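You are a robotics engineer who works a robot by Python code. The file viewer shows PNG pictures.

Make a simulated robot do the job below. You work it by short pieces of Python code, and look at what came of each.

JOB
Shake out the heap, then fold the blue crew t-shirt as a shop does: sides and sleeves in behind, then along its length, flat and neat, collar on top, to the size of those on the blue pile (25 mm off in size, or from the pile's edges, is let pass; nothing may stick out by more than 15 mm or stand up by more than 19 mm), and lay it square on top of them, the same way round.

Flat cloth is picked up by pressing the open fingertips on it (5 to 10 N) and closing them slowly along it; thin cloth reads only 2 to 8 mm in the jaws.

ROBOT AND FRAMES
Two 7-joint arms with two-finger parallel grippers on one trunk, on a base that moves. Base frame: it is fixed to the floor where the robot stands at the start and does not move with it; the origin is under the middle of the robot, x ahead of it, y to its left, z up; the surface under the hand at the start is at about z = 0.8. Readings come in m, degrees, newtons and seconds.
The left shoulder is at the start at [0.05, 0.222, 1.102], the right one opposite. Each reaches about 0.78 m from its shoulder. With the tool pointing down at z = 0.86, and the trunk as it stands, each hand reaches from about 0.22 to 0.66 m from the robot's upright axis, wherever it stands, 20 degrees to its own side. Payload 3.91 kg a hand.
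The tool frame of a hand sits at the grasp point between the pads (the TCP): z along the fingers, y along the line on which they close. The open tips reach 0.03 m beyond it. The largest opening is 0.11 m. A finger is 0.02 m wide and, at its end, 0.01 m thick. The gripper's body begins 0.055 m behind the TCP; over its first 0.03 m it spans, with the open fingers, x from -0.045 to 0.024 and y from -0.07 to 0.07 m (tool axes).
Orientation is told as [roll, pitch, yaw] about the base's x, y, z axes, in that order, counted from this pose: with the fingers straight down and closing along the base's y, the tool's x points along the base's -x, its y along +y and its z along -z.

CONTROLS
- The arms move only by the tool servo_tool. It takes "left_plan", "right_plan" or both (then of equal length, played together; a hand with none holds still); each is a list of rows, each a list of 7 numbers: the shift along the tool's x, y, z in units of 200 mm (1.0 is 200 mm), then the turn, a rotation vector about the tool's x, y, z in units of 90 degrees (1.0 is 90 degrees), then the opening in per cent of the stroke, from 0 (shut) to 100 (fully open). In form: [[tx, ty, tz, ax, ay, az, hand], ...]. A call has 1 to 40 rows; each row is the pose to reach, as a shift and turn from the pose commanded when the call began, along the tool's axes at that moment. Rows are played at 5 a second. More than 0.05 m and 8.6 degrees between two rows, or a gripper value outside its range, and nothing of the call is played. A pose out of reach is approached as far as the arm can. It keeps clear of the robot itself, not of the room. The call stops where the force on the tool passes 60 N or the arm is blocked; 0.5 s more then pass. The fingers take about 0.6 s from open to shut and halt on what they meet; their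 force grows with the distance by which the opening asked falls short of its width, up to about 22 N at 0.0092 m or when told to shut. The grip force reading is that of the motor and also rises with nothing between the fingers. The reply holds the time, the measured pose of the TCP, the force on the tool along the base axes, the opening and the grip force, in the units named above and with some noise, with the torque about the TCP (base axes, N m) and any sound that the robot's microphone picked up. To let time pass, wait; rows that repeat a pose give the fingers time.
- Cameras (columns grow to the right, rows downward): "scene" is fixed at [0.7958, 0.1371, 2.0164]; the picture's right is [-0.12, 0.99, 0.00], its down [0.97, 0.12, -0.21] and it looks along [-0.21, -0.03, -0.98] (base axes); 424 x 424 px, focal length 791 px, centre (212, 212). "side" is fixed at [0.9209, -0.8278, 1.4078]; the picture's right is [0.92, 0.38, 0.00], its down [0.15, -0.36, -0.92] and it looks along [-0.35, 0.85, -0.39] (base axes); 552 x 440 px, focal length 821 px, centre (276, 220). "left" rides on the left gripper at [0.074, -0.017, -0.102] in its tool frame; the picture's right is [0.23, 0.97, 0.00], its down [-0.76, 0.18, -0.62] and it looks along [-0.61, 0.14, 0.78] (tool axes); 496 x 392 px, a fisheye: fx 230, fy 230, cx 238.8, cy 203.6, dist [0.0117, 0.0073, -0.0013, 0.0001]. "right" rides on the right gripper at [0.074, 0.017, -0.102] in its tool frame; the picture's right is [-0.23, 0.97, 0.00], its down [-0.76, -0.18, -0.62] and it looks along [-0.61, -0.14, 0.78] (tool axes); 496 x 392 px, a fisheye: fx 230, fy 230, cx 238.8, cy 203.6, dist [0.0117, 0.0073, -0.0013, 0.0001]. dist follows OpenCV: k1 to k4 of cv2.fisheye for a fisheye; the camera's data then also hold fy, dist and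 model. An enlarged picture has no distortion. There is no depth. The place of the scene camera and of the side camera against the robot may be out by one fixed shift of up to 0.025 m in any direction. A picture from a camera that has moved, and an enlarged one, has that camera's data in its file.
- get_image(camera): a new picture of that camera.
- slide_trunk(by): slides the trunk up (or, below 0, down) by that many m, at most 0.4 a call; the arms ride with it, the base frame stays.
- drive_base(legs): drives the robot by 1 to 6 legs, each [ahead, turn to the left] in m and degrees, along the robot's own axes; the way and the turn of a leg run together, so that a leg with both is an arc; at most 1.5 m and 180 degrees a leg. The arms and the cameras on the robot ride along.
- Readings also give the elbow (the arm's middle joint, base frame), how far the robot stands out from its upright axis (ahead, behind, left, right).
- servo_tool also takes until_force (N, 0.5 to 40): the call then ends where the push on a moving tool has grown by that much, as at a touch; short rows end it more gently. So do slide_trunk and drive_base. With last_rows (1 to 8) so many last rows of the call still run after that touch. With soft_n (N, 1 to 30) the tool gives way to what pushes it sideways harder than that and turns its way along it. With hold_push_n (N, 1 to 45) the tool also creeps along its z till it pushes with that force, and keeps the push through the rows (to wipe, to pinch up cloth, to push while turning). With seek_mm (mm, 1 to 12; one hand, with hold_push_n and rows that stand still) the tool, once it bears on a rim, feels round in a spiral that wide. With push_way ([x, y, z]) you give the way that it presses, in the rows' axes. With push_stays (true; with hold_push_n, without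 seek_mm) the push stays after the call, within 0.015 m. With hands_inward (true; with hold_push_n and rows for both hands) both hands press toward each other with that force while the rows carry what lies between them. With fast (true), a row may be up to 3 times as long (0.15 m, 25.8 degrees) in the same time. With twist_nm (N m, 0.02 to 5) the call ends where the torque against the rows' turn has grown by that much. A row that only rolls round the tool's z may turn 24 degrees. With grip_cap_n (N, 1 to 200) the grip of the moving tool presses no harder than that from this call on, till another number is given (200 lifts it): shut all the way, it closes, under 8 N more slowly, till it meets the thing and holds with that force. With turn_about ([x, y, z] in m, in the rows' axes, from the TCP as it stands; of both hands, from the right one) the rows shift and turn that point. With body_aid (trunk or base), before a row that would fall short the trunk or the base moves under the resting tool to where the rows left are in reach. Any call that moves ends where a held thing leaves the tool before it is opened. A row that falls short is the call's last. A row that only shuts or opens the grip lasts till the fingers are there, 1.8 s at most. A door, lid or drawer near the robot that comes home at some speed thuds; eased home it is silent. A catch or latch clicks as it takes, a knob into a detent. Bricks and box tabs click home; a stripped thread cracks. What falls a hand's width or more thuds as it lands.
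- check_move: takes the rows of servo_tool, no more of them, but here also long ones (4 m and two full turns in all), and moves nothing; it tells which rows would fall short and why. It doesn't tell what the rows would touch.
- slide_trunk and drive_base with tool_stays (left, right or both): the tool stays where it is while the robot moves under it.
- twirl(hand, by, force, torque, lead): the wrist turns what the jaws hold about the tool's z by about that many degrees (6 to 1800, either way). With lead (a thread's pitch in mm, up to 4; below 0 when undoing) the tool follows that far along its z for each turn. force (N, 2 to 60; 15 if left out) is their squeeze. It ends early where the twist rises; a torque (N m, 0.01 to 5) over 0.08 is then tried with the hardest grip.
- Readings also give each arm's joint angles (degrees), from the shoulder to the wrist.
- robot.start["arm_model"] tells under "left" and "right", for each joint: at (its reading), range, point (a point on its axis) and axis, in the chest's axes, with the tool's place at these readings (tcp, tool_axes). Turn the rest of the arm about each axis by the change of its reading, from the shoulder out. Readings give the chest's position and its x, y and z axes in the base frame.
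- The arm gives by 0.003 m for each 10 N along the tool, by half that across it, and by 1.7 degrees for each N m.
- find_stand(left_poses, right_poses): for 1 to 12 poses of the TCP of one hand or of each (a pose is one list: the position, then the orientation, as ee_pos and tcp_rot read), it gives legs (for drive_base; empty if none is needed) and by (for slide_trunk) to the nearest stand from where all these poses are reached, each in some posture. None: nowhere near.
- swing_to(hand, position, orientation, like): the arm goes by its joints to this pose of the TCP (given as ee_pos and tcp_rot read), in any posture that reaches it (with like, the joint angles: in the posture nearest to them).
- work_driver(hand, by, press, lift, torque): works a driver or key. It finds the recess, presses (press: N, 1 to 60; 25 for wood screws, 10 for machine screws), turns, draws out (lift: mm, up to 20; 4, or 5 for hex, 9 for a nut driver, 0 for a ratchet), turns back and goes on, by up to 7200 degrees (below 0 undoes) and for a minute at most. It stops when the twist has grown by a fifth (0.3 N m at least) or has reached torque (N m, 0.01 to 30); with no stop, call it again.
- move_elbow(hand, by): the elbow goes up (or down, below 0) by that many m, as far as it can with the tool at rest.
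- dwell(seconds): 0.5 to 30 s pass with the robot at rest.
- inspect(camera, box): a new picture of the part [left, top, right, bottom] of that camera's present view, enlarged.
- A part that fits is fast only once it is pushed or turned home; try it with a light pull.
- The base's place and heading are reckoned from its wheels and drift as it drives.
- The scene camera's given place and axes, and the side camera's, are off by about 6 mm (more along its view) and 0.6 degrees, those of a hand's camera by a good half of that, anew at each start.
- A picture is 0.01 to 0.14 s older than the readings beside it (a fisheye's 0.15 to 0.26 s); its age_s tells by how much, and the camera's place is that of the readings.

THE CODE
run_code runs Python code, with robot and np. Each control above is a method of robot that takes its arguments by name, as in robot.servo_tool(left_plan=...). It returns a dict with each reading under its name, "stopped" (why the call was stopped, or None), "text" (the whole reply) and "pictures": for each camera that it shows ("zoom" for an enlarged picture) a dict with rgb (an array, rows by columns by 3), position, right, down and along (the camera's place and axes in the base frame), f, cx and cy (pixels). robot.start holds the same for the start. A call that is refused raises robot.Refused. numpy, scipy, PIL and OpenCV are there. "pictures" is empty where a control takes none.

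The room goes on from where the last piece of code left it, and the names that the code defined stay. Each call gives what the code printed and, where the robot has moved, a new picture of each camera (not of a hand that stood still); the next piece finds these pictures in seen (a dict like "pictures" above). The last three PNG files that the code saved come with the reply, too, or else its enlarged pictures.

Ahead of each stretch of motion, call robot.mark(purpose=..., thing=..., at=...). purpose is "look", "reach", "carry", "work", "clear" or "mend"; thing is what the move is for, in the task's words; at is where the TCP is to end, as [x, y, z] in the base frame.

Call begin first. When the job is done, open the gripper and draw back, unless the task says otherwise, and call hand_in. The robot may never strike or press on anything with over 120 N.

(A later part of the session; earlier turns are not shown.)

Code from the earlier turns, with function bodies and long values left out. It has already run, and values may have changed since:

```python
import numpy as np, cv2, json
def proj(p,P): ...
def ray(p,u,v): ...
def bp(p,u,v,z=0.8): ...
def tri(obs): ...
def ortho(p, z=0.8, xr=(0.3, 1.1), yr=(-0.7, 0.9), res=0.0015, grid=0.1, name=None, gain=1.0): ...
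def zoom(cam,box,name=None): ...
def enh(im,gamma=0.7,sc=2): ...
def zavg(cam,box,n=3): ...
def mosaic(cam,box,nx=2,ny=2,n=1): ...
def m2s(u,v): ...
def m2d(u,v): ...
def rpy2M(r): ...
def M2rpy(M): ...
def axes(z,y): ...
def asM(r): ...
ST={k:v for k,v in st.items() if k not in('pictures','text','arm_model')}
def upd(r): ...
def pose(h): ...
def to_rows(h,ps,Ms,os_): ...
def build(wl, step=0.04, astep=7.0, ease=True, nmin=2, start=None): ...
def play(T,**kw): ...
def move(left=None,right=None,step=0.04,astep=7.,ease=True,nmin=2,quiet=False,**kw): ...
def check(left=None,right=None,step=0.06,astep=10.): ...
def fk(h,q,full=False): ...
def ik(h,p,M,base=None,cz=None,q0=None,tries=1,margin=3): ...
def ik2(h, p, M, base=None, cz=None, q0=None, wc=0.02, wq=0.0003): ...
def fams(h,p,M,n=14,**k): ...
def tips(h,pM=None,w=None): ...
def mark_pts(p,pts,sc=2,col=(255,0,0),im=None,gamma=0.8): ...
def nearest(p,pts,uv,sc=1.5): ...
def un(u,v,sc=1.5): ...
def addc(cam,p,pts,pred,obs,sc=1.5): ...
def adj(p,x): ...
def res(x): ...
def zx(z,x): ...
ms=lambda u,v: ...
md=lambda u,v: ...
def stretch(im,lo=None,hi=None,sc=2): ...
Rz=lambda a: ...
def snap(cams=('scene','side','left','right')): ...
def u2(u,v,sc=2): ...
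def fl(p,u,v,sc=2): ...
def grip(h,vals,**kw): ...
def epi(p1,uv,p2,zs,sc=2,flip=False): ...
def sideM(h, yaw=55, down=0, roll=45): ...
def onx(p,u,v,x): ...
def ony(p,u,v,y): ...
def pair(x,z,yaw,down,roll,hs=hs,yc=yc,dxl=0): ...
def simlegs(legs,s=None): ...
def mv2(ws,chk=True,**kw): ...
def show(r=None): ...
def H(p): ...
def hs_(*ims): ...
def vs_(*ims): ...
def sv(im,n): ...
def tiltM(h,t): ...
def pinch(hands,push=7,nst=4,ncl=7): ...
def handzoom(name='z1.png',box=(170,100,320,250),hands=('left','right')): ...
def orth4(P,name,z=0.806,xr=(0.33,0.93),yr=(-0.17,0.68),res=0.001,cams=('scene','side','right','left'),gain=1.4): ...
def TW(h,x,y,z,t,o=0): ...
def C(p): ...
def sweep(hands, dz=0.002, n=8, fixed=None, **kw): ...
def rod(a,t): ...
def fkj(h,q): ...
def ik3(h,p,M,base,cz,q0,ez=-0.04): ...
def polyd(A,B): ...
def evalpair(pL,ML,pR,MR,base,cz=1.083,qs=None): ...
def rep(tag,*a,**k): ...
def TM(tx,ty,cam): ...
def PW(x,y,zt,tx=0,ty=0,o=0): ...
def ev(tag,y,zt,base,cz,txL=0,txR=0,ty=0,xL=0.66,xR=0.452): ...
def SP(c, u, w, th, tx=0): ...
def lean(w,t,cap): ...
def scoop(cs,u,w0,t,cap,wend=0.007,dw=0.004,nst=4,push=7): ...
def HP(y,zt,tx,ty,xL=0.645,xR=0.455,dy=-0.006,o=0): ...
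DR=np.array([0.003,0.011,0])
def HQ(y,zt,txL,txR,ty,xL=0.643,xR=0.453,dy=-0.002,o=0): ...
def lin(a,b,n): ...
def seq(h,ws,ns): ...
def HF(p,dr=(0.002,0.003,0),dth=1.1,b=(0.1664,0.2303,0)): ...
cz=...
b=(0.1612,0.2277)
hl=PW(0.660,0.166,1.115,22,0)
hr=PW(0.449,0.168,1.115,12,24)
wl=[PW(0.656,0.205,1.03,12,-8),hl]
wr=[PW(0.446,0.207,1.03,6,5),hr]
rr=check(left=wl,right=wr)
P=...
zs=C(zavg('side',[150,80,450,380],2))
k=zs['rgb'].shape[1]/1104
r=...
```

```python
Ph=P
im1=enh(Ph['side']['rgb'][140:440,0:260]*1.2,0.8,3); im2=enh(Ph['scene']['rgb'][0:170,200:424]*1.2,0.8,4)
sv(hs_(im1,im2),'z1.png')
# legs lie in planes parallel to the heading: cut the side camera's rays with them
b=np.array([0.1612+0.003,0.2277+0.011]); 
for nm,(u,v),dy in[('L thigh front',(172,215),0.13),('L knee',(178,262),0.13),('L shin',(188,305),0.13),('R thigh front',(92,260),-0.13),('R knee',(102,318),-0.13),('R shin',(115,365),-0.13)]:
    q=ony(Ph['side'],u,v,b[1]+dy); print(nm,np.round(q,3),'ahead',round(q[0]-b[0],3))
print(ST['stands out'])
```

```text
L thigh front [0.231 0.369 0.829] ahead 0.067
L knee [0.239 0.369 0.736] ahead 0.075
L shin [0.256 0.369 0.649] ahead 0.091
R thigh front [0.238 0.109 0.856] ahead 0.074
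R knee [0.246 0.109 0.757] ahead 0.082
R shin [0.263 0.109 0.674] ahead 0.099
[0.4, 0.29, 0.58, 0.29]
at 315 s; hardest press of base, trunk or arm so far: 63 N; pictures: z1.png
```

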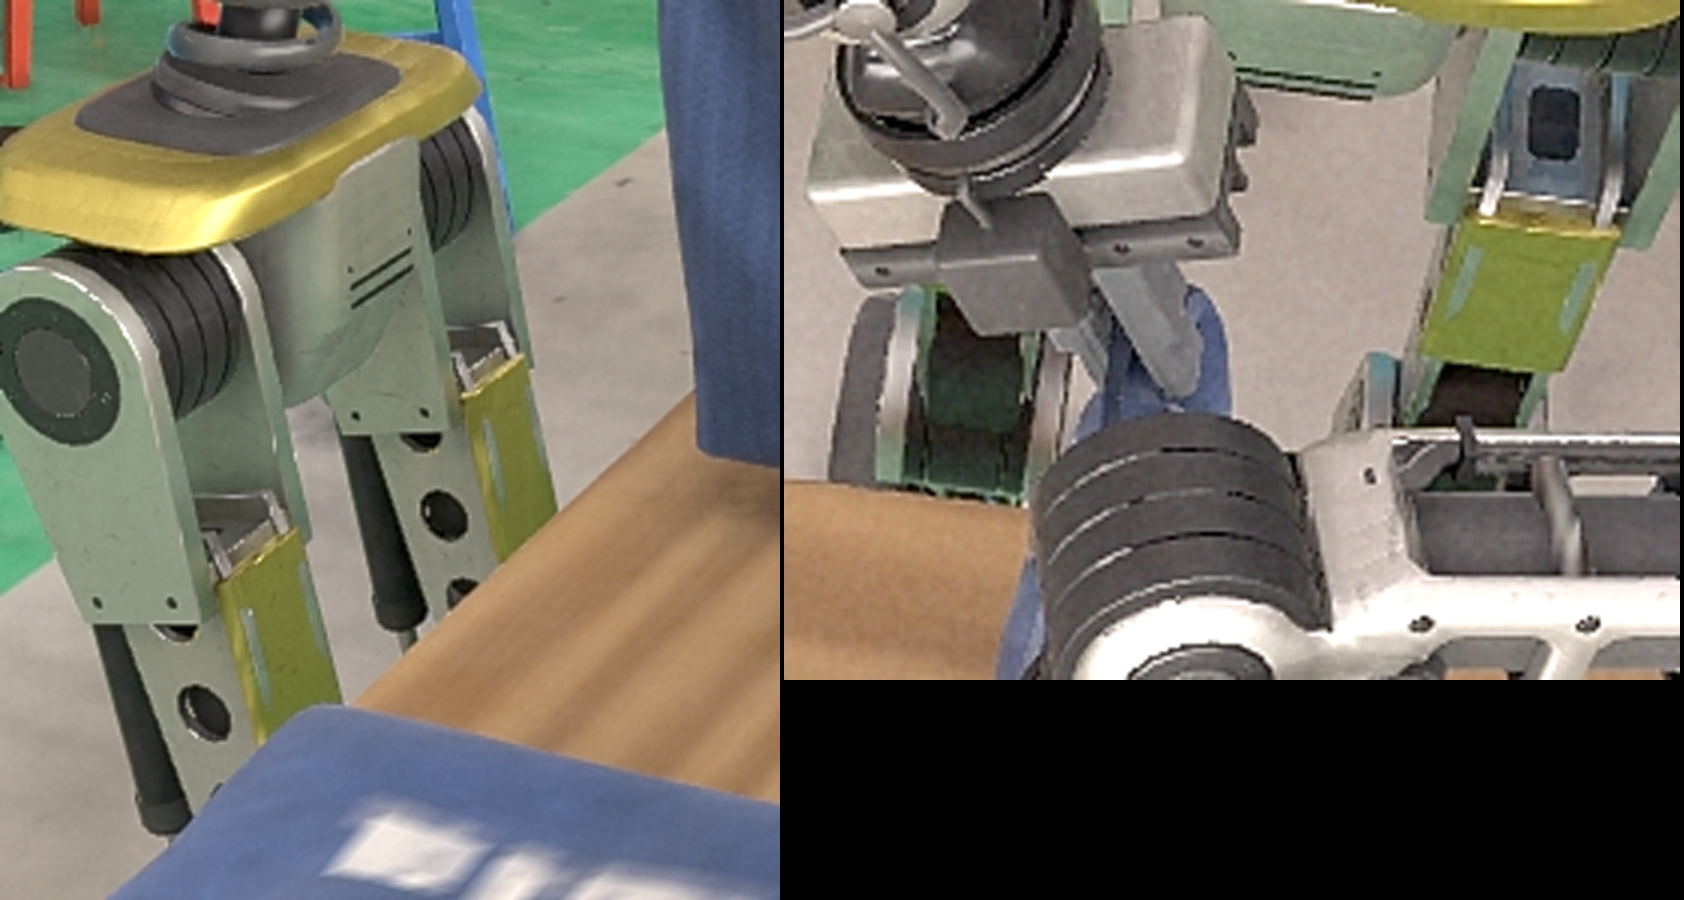

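```python
P=snap()
xr,yr=(0.30,0.76),(-0.5,0.45)
sv(vs_(np.array(ortho(P['right'],0.7995,(0.33,0.5),yr,0.0008,0.05,gain=1.6)),np.array(ortho(P['scene'],0.7995,(0.33,0.5),yr,0.0008,0.05,gain=1.4)),np.array(ortho(P['left'],0.852,(0.40,0.76),yr,0.0008,0.05,gain=1.6))),'z1.png')
zs=C(zavg('side',[100,0,340,180],2)); sv(np.array(mark_pts(zs,np.vstack([tips('left'),tips('right')])+DR)),'z2.png')
zc=C(zavg('scene',[240,40,390,190],2)); sv(np.array(mark_pts(zc,np.vstack([tips('left')])+DR)),'z3.png')
```

```text
at 316 s; hardest press of base, trunk or arm so far: 63 N; pictures: z1.png, z2.png, z3.png
```

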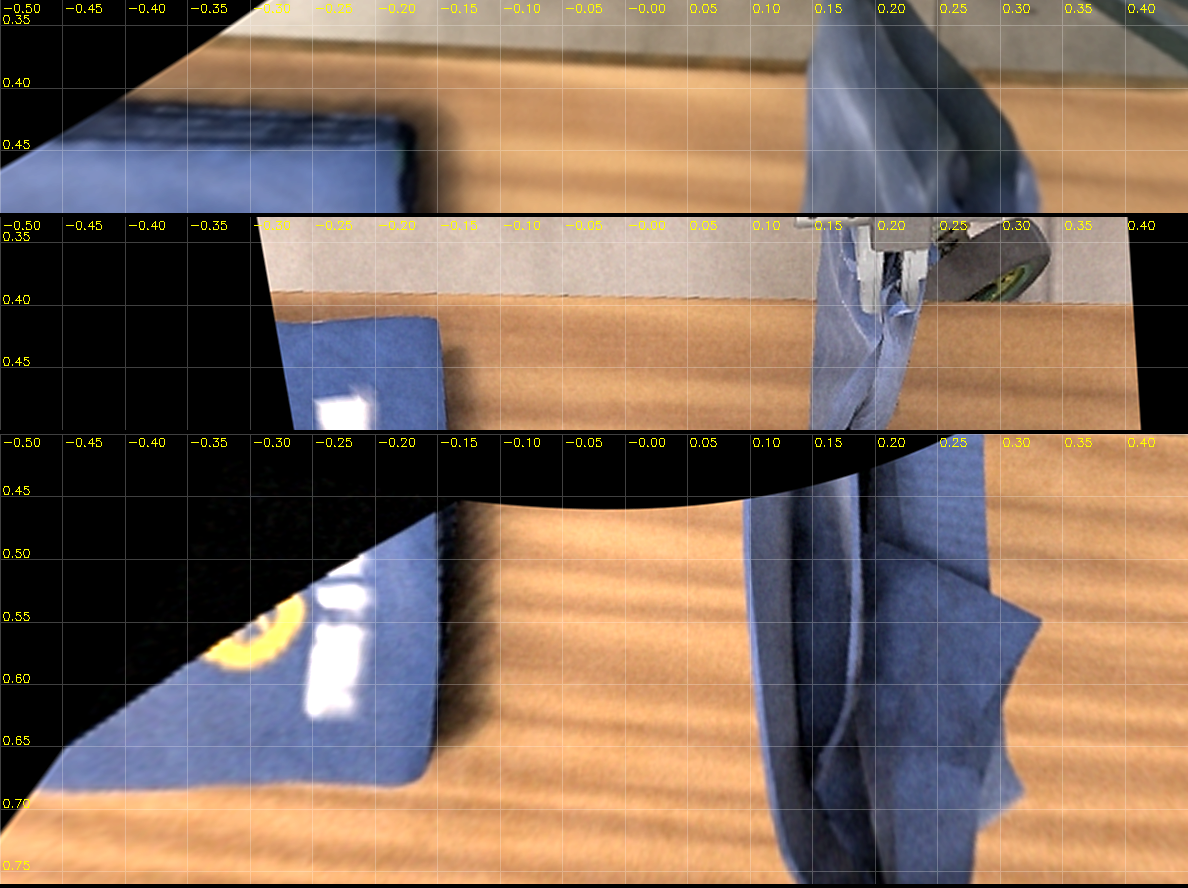

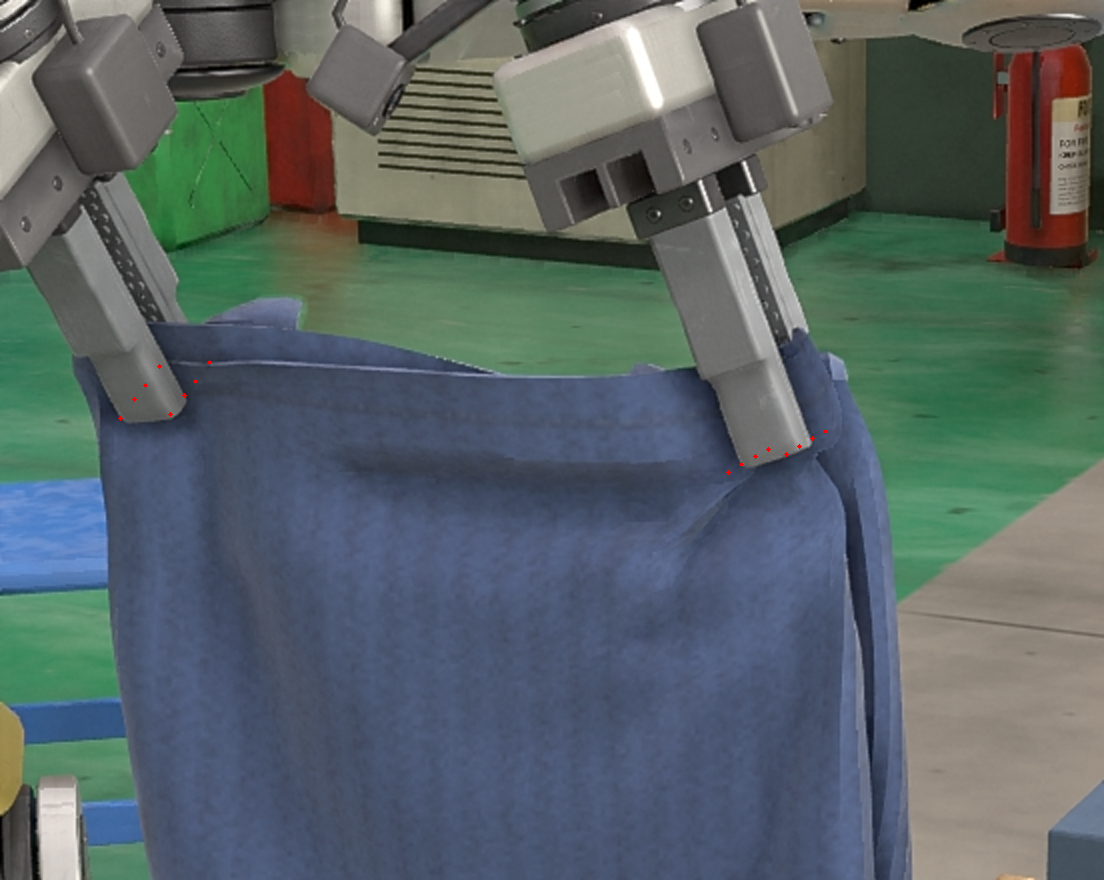

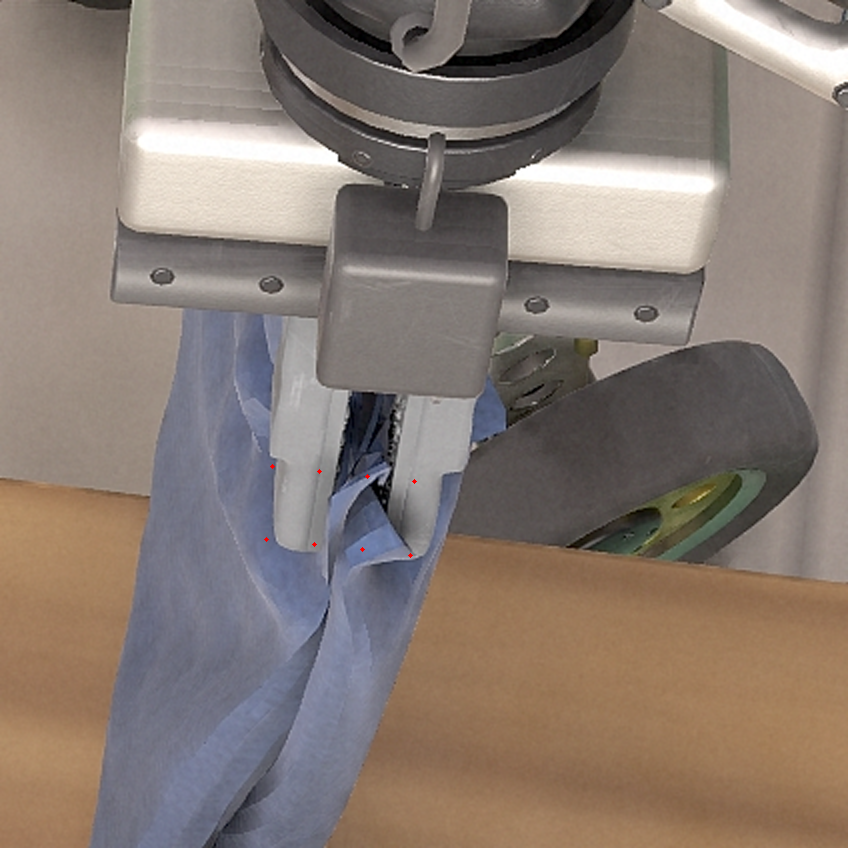

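```python
robot.mark(purpose='carry',thing='folded t-shirt',at=[0.651,-0.11,1.144])
r=upd(robot.drive_base(legs=[[0.332,0]])); show(r)
P=snap()
xr,yr=(0.36,0.76),(-0.53,0.0)
sv(hs_(np.array(ortho(P['right'],0.852,xr,yr,0.0008,0.05,gain=1.6)),np.array(ortho(P['left'],0.852,xr,yr,0.0008,0.05,gain=1.6))),'z1.png')
zs=C(zavg('side',[50,110,390,440],2)); sv(np.array(mark_pts(zs,np.vstack([tips('left'),tips('right')])+DR)),'z2.png')
zc=C(zavg('scene',[0,60,260,320],2)); sv(np.array(mark_pts(zc,np.vstack([tips('left'),tips('right')])+DR)),'z3.png')
```

```text
left [0.6557, -0.1156, 1.1438] [-0.3, -21.6, -0.1] F [-0.2, -0.7, 0.6] w 0.0102 g 18.7 q [96, 90, -74, 136, 84, -110, 101] elbow [0.652, 0.154, 1.24]
right [0.4495, -0.1266, 1.1416] [24.7, -10.1, -4.7] F [-0.3, -0.1, -0.4] w 0.0075 g 18.3 q [88, -14, -74, 97, 96, -81, 54] elbow [0.225, -0.407, 1.228]
t 318.0 base [0.1713, -0.0465, -59.9] chest [0.1695, -0.0508, 1.2328]
at 319 s; hardest press of base, trunk or arm so far: 63 N; pictures: scene, right, left, side, z1.png, z2.png, z3.png
```

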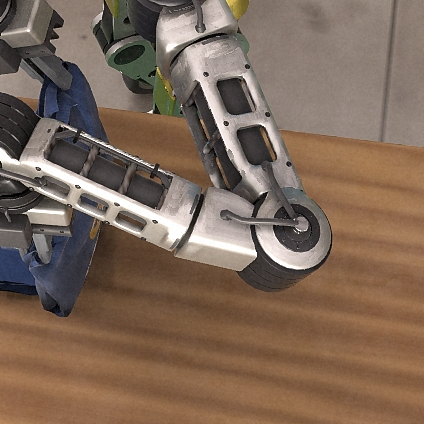

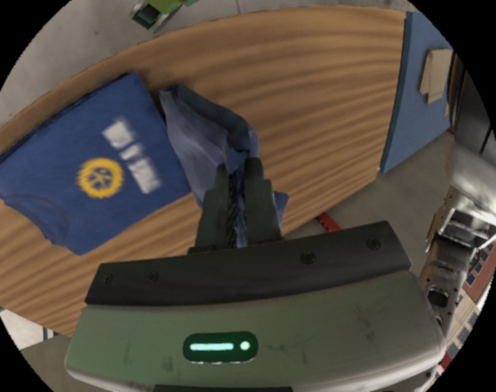

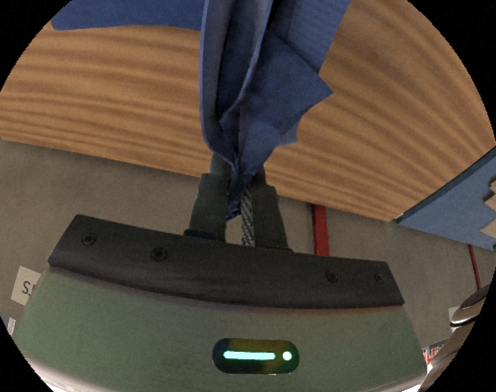

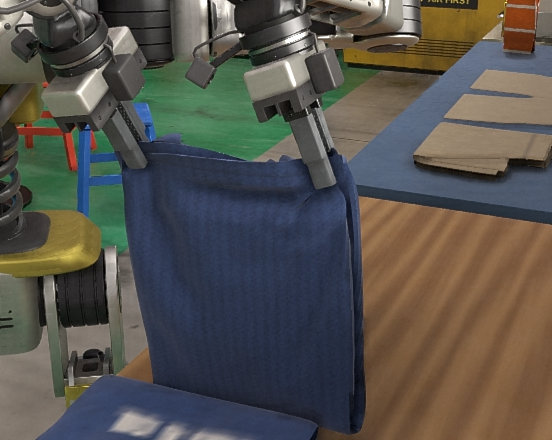

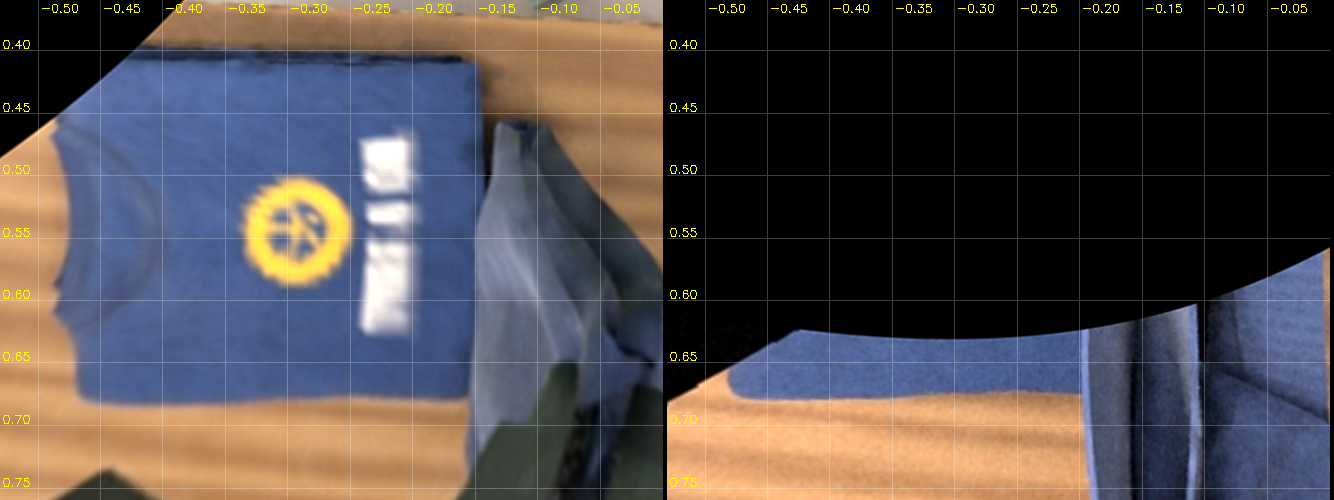

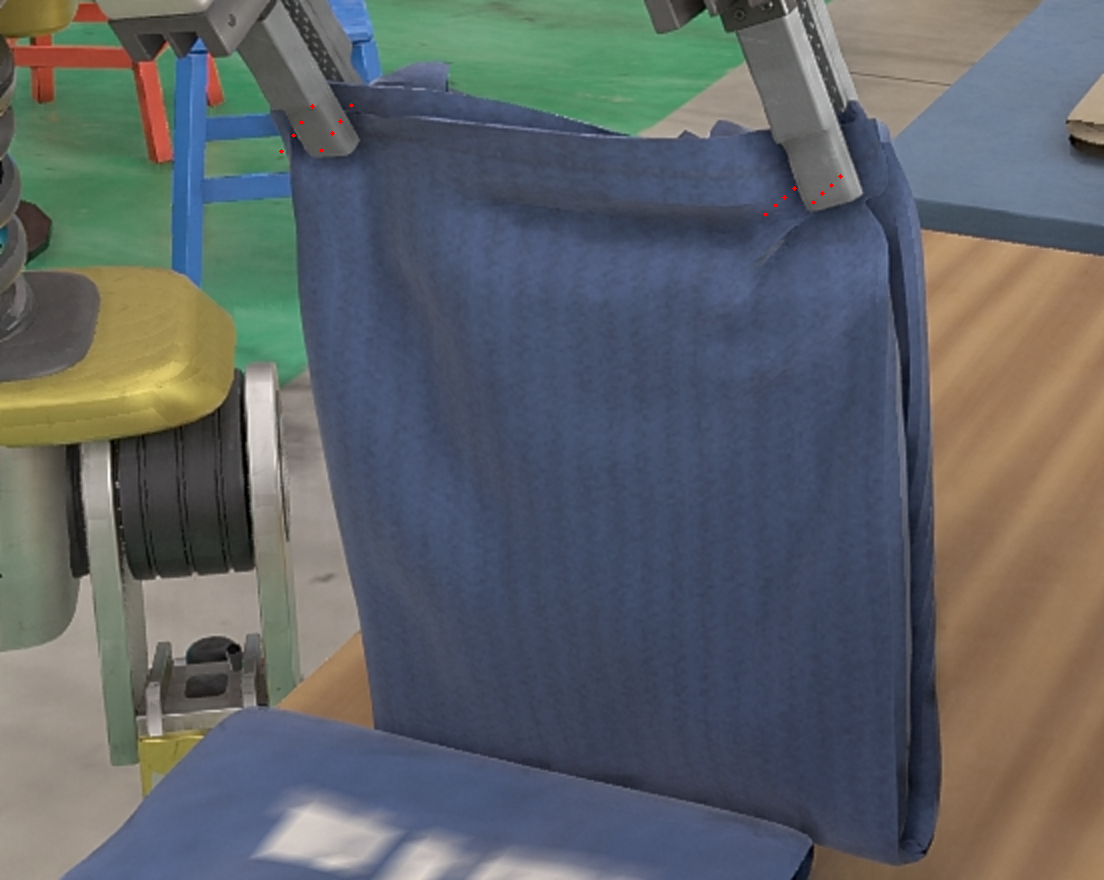

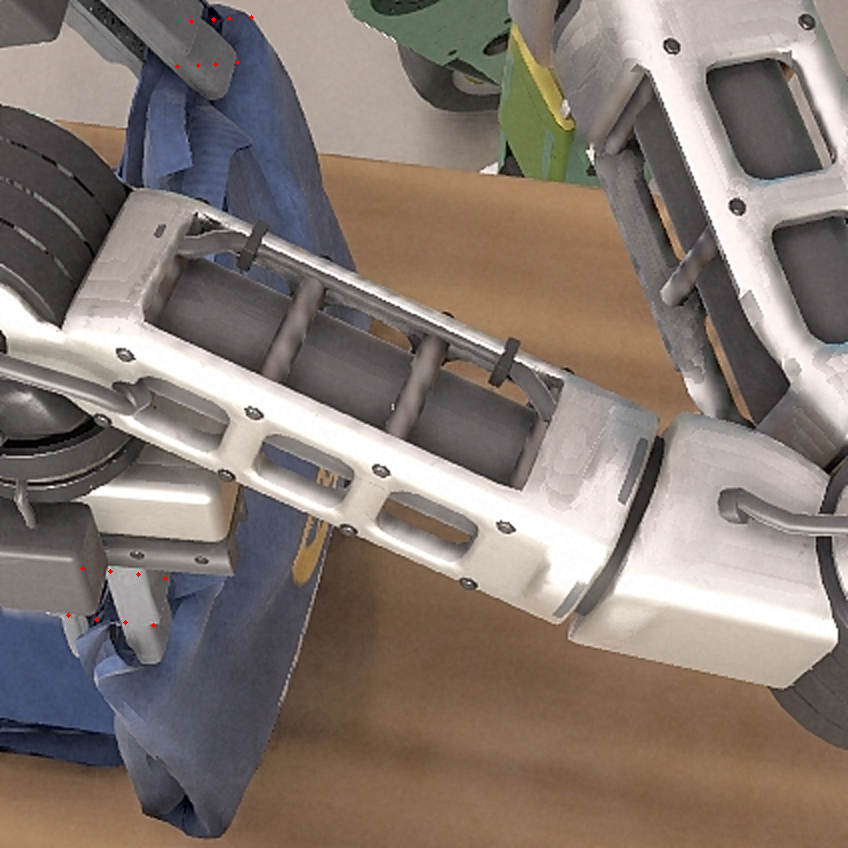

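```python
DR=np.array([0.017,0.011,0])
hl=PW(0.645,-0.119,1.110,16,0); hr=PW(0.434,-0.117,1.119,6,22)
rr=check(left=[hl],right=[hr])
if 'short' not in rr['text']:
    robot.mark(purpose='carry',thing='folded t-shirt',at=hl[0].tolist())
    r=move(left=[hl],right=[hr],step=0.007,astep=2)
    P=snap()
    zs=C(zavg('side',[50,110,390,440],3)); sv(np.array(mark_pts(zs,np.vstack([tips('left'),tips('right')])+DR)),'z2.png')
    zc=C(zavg('scene',[0,60,260,320],2))
    sv(hs_(np.array(ortho(P['right'],0.852,(0.36,0.76),(-0.3,0.0),0.0006,0.05,gain=1.6)),np.array(ortho(zc,0.852,(0.36,0.76),(-0.3,0.0),0.0006,0.05,gain=1.6))),'z1.png')
```

```text
2 rows: every row is in reach
left joints allow a turn about the tool's z of: [270.0, -60.0] | right joints allow a turn about the tool's z of: [120.0, -220.0]
left [0.6372, -0.1199, 1.1381] [0.3, -16.1, -0.2] F [0.5, 1.3, 0.8] w 0.0102 g 18.5 q [95, 89, -73, 136, 90, -110, 104] elbow [0.655, 0.147, 1.241]
right [0.4321, -0.1291, 1.1463] [22.3, -5.4, -2.1] F [0.3, 0.1, -1.0] w 0.0075 g 17.8 q [89, -15, -73, 97, 100, -86, 54] elbow [0.228, -0.405, 1.236]
t 320.4 base [0.1709, -0.0523, -59.6] chest [0.1702, -0.052, 1.2328]
at 321 s; hardest press of base, trunk or arm so far: 63 N; pictures: scene, right, left, side, z2.png, z1.png
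```

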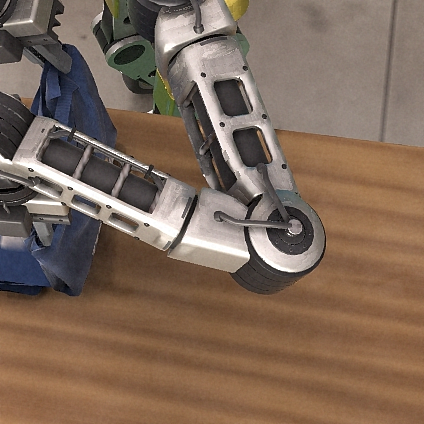

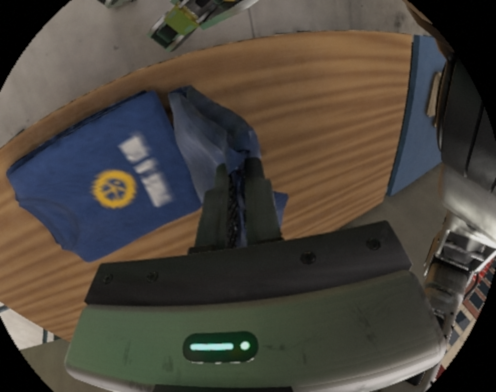

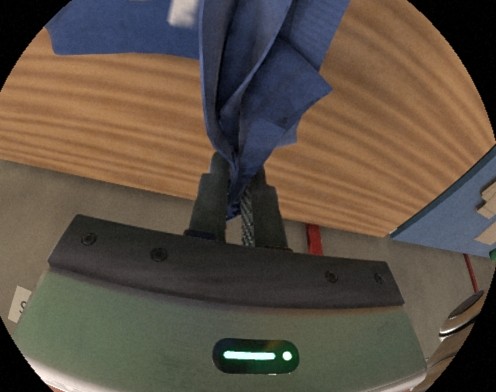

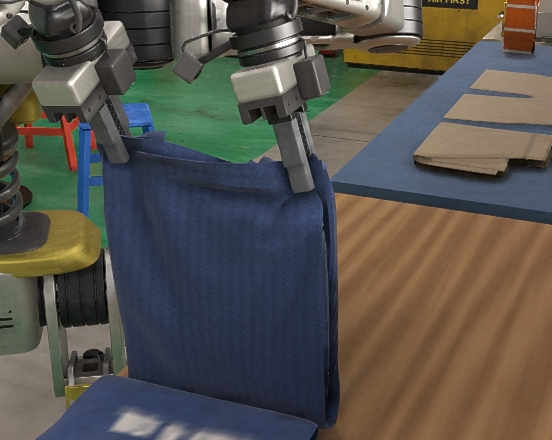

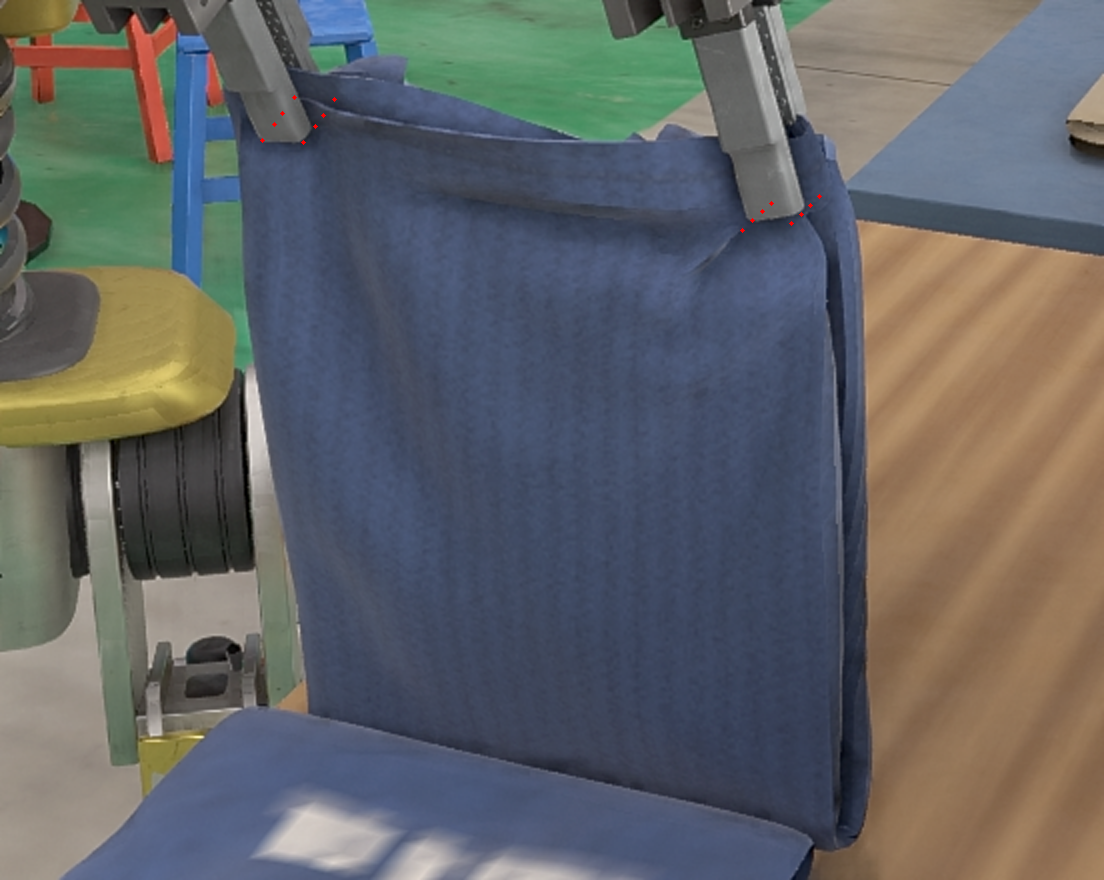

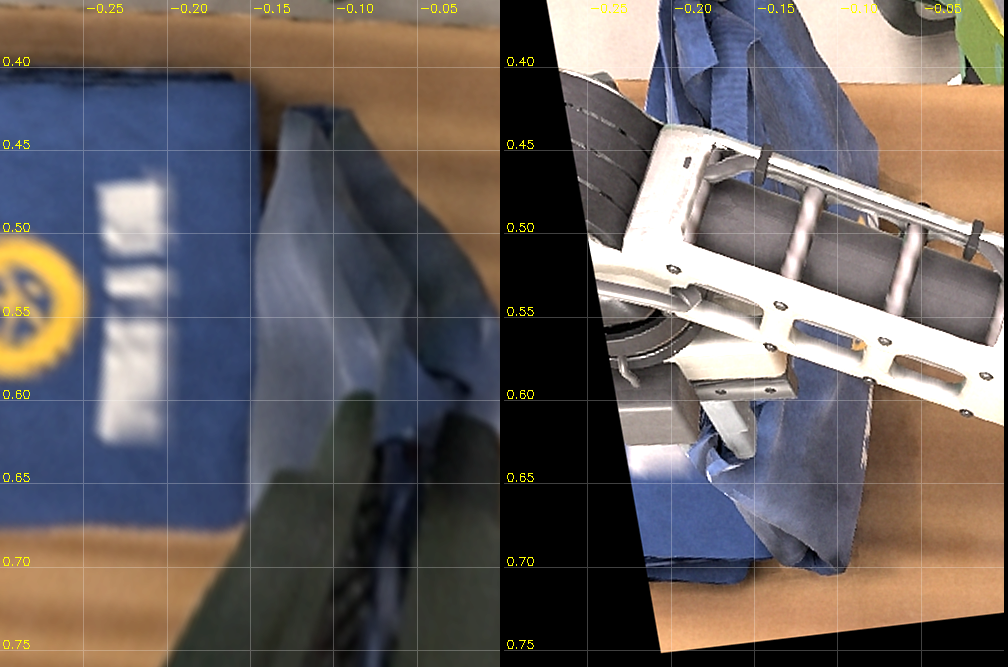

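```python
wl=[PW(0.637,-0.135,1.109,14,1),PW(0.637,-0.165,1.100,13,3),PW(0.640,-0.220,1.062,10,6),PW(0.644,-0.308,0.974,4,8),PW(0.646,-0.372,0.908,0,8),PW(0.646,-0.398,0.880,0,7)]
wr=[PW(0.427,-0.134,1.118,5,22),PW(0.427,-0.166,1.108,5,21),PW(0.430,-0.224,1.067,4,19),PW(0.434,-0.315,0.976,1,15),PW(0.436,-0.381,0.908,0,11),PW(0.436,-0.407,0.880,0,8)]
rr=check(left=wl,right=wr)
if 'short' not in rr['text']:
    robot.mark(purpose='carry',thing='folded t-shirt onto the blue pile',at=wl[-1][0].tolist())
    r=move(left=wl,right=wr,step=0.02)
    P=snap()
    zs=C(zavg('side',[0,300,380,440],3)); sv(enh(zs['rgb']*1.3),'z2.png')
    zc=C(zavg('scene',[0,80,240,320],3))
    sv(hs_(np.array(ortho(H(P['right']),0.868,(0.36,0.76),(-0.53,-0.05),0.0007,0.05,gain=1.6)),np.array(ortho(H(P['left']),0.868,(0.36,0.76),(-0.53,-0.05),0.0007,0.05,gain=1.6)),np.array(ortho(zc,0.868,(0.36,0.76),(-0.3,-0.05),0.0007,0.05,gain=1.6))),'z1.png')
```

```text
7 rows: every row is in reach
left joints allow a turn about the tool's z of: [260.0, -80.0] | right joints allow a turn about the tool's z of: [170.0, -170.0]
left [0.646, -0.4025, 0.912] [6.8, 0.3, 0.0] F [-1.1, 2.1, 1.4] w 0.0102 g 18.7 q [74, 29, -87, 59, 81, -86, 90] elbow [0.627, -0.143, 1.159]
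right [0.4347, -0.4112, 0.9113] [8.0, 0.1, 0.3] F [-0.1, 2.9, 2.1] w 0.0078 g 18.5 q [73, 3, -91, 68, 83, -81, 5] elbow [0.15, -0.452, 1.144]
t 325.2 base [0.1709, -0.0523, -59.6] chest [0.17, -0.0517, 1.2324]
at 326 s; hardest press of base, trunk or arm so far: 63 N; pictures: scene, right, left, side, z2.png, z1.png
```

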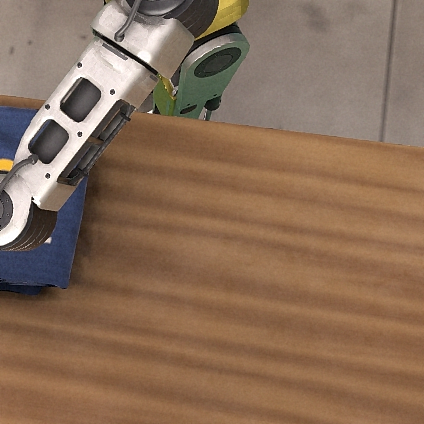

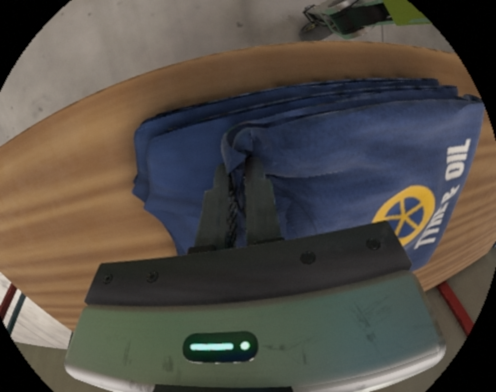

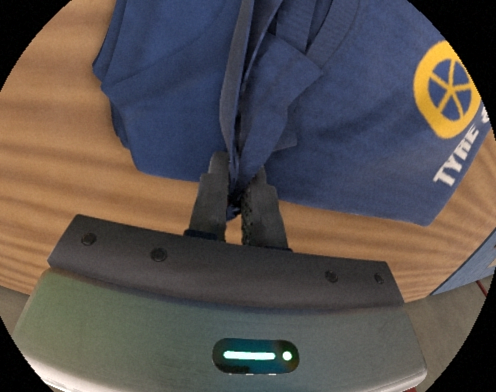

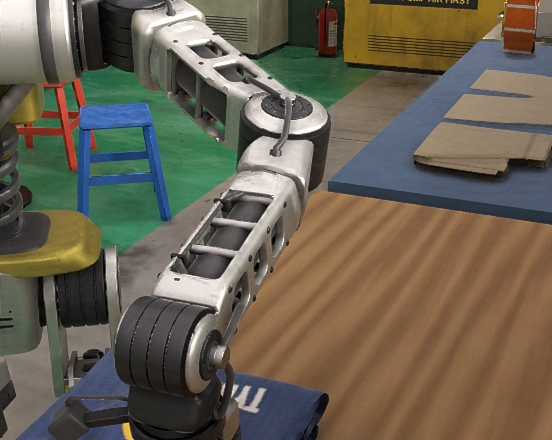

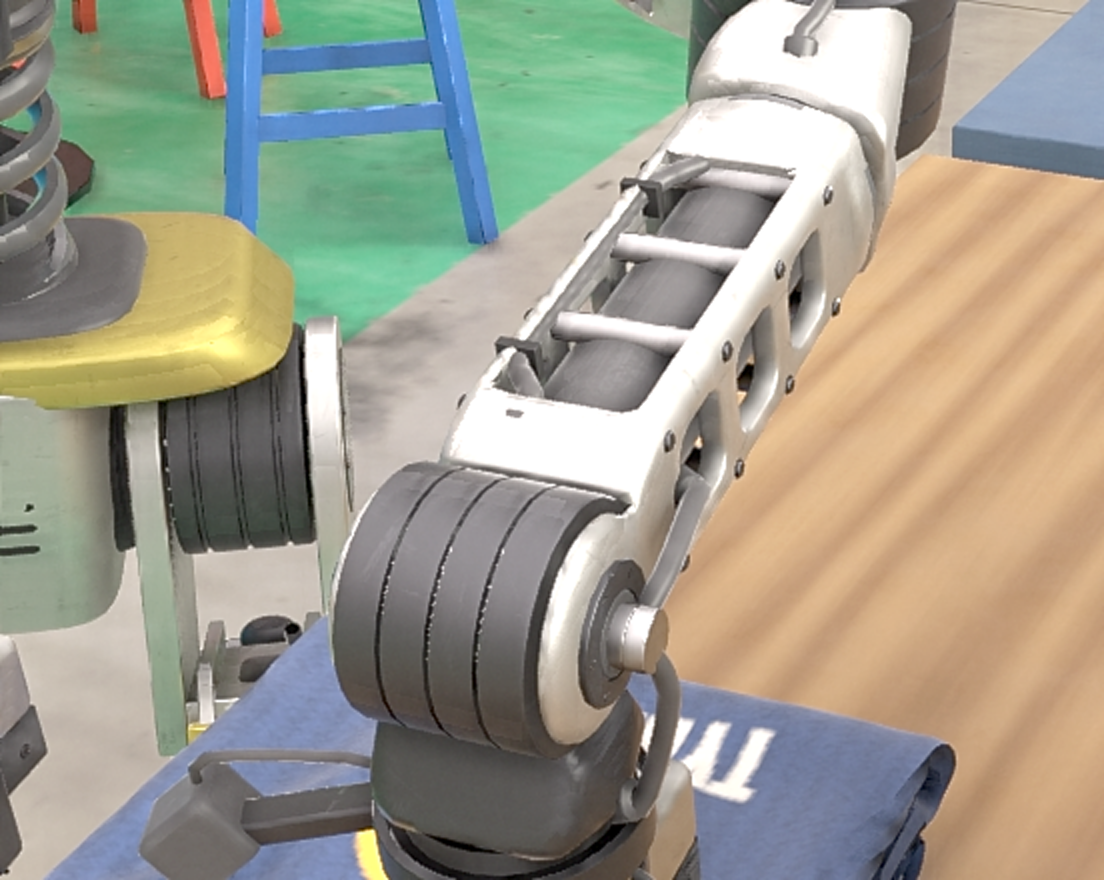

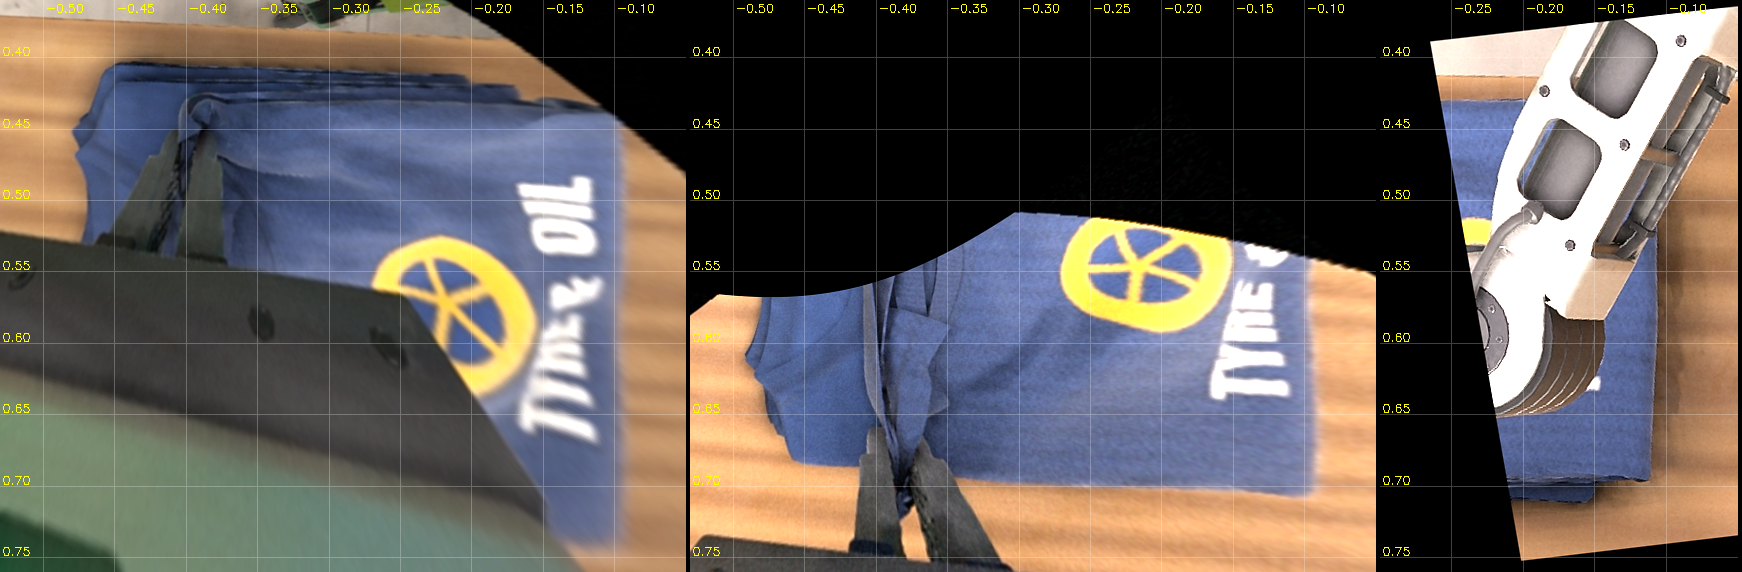

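```python
wl=[PW(0.647,-0.421,0.872,0,3)]; wr=[PW(0.436,-0.429,0.872,0,3)]
robot.mark(purpose='carry',thing='folded t-shirt onto the blue pile',at=wl[-1][0].tolist())
r=move(left=wl,right=wr,step=0.008)
P=snap()
a=zavg('left',[110,0,390,280],3); b=zavg('right',[110,40,390,320],3)
sv(hs_(enh(a['rgb']*1.4),enh(b['rgb']*1.6)),'z2.png')
zc=C(zavg('scene',[0,80,240,320],3))
sv(hs_(np.array(ortho(H(P['right']),0.868,(0.36,0.76),(-0.53,-0.05),0.0007,0.05,gain=1.6)),np.array(ortho(H(P['left']),0.868,(0.36,0.76),(-0.53,-0.05),0.0007,0.05,gain=1.6)),np.array(ortho(zc,0.868,(0.36,0.76),(-0.3,-0.05),0.0007,0.05,gain=1.6))),'z1.png')
```

```text
left joints allow a turn about the tool's z of: [260.0, -80.0] | right joints allow a turn about the tool's z of: [170.0, -170.0]
left [0.647, -0.4216, 0.9048] [3.6, 0.1, 0.1] F [-0.8, 5.5, 7.4] w 0.0109 g 20.1 q [73, 26, -86, 54, 80, -82, 88] elbow [0.618, -0.154, 1.154]
right [0.4359, -0.4293, 0.9043] [3.4, 0.0, 0.0] F [0.6, 4.4, 4.2] w 0.0085 g 20.0 q [73, 3, -92, 67, 79, -80, 5] elbow [0.153, -0.451, 1.145]
t 326.9 base [0.1708, -0.0522, -59.6] chest [0.1694, -0.0507, 1.2325]
at 330 s; hardest press of base, trunk or arm so far: 63 N; pictures: scene, right, left, side, z2.png, z1.png
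```

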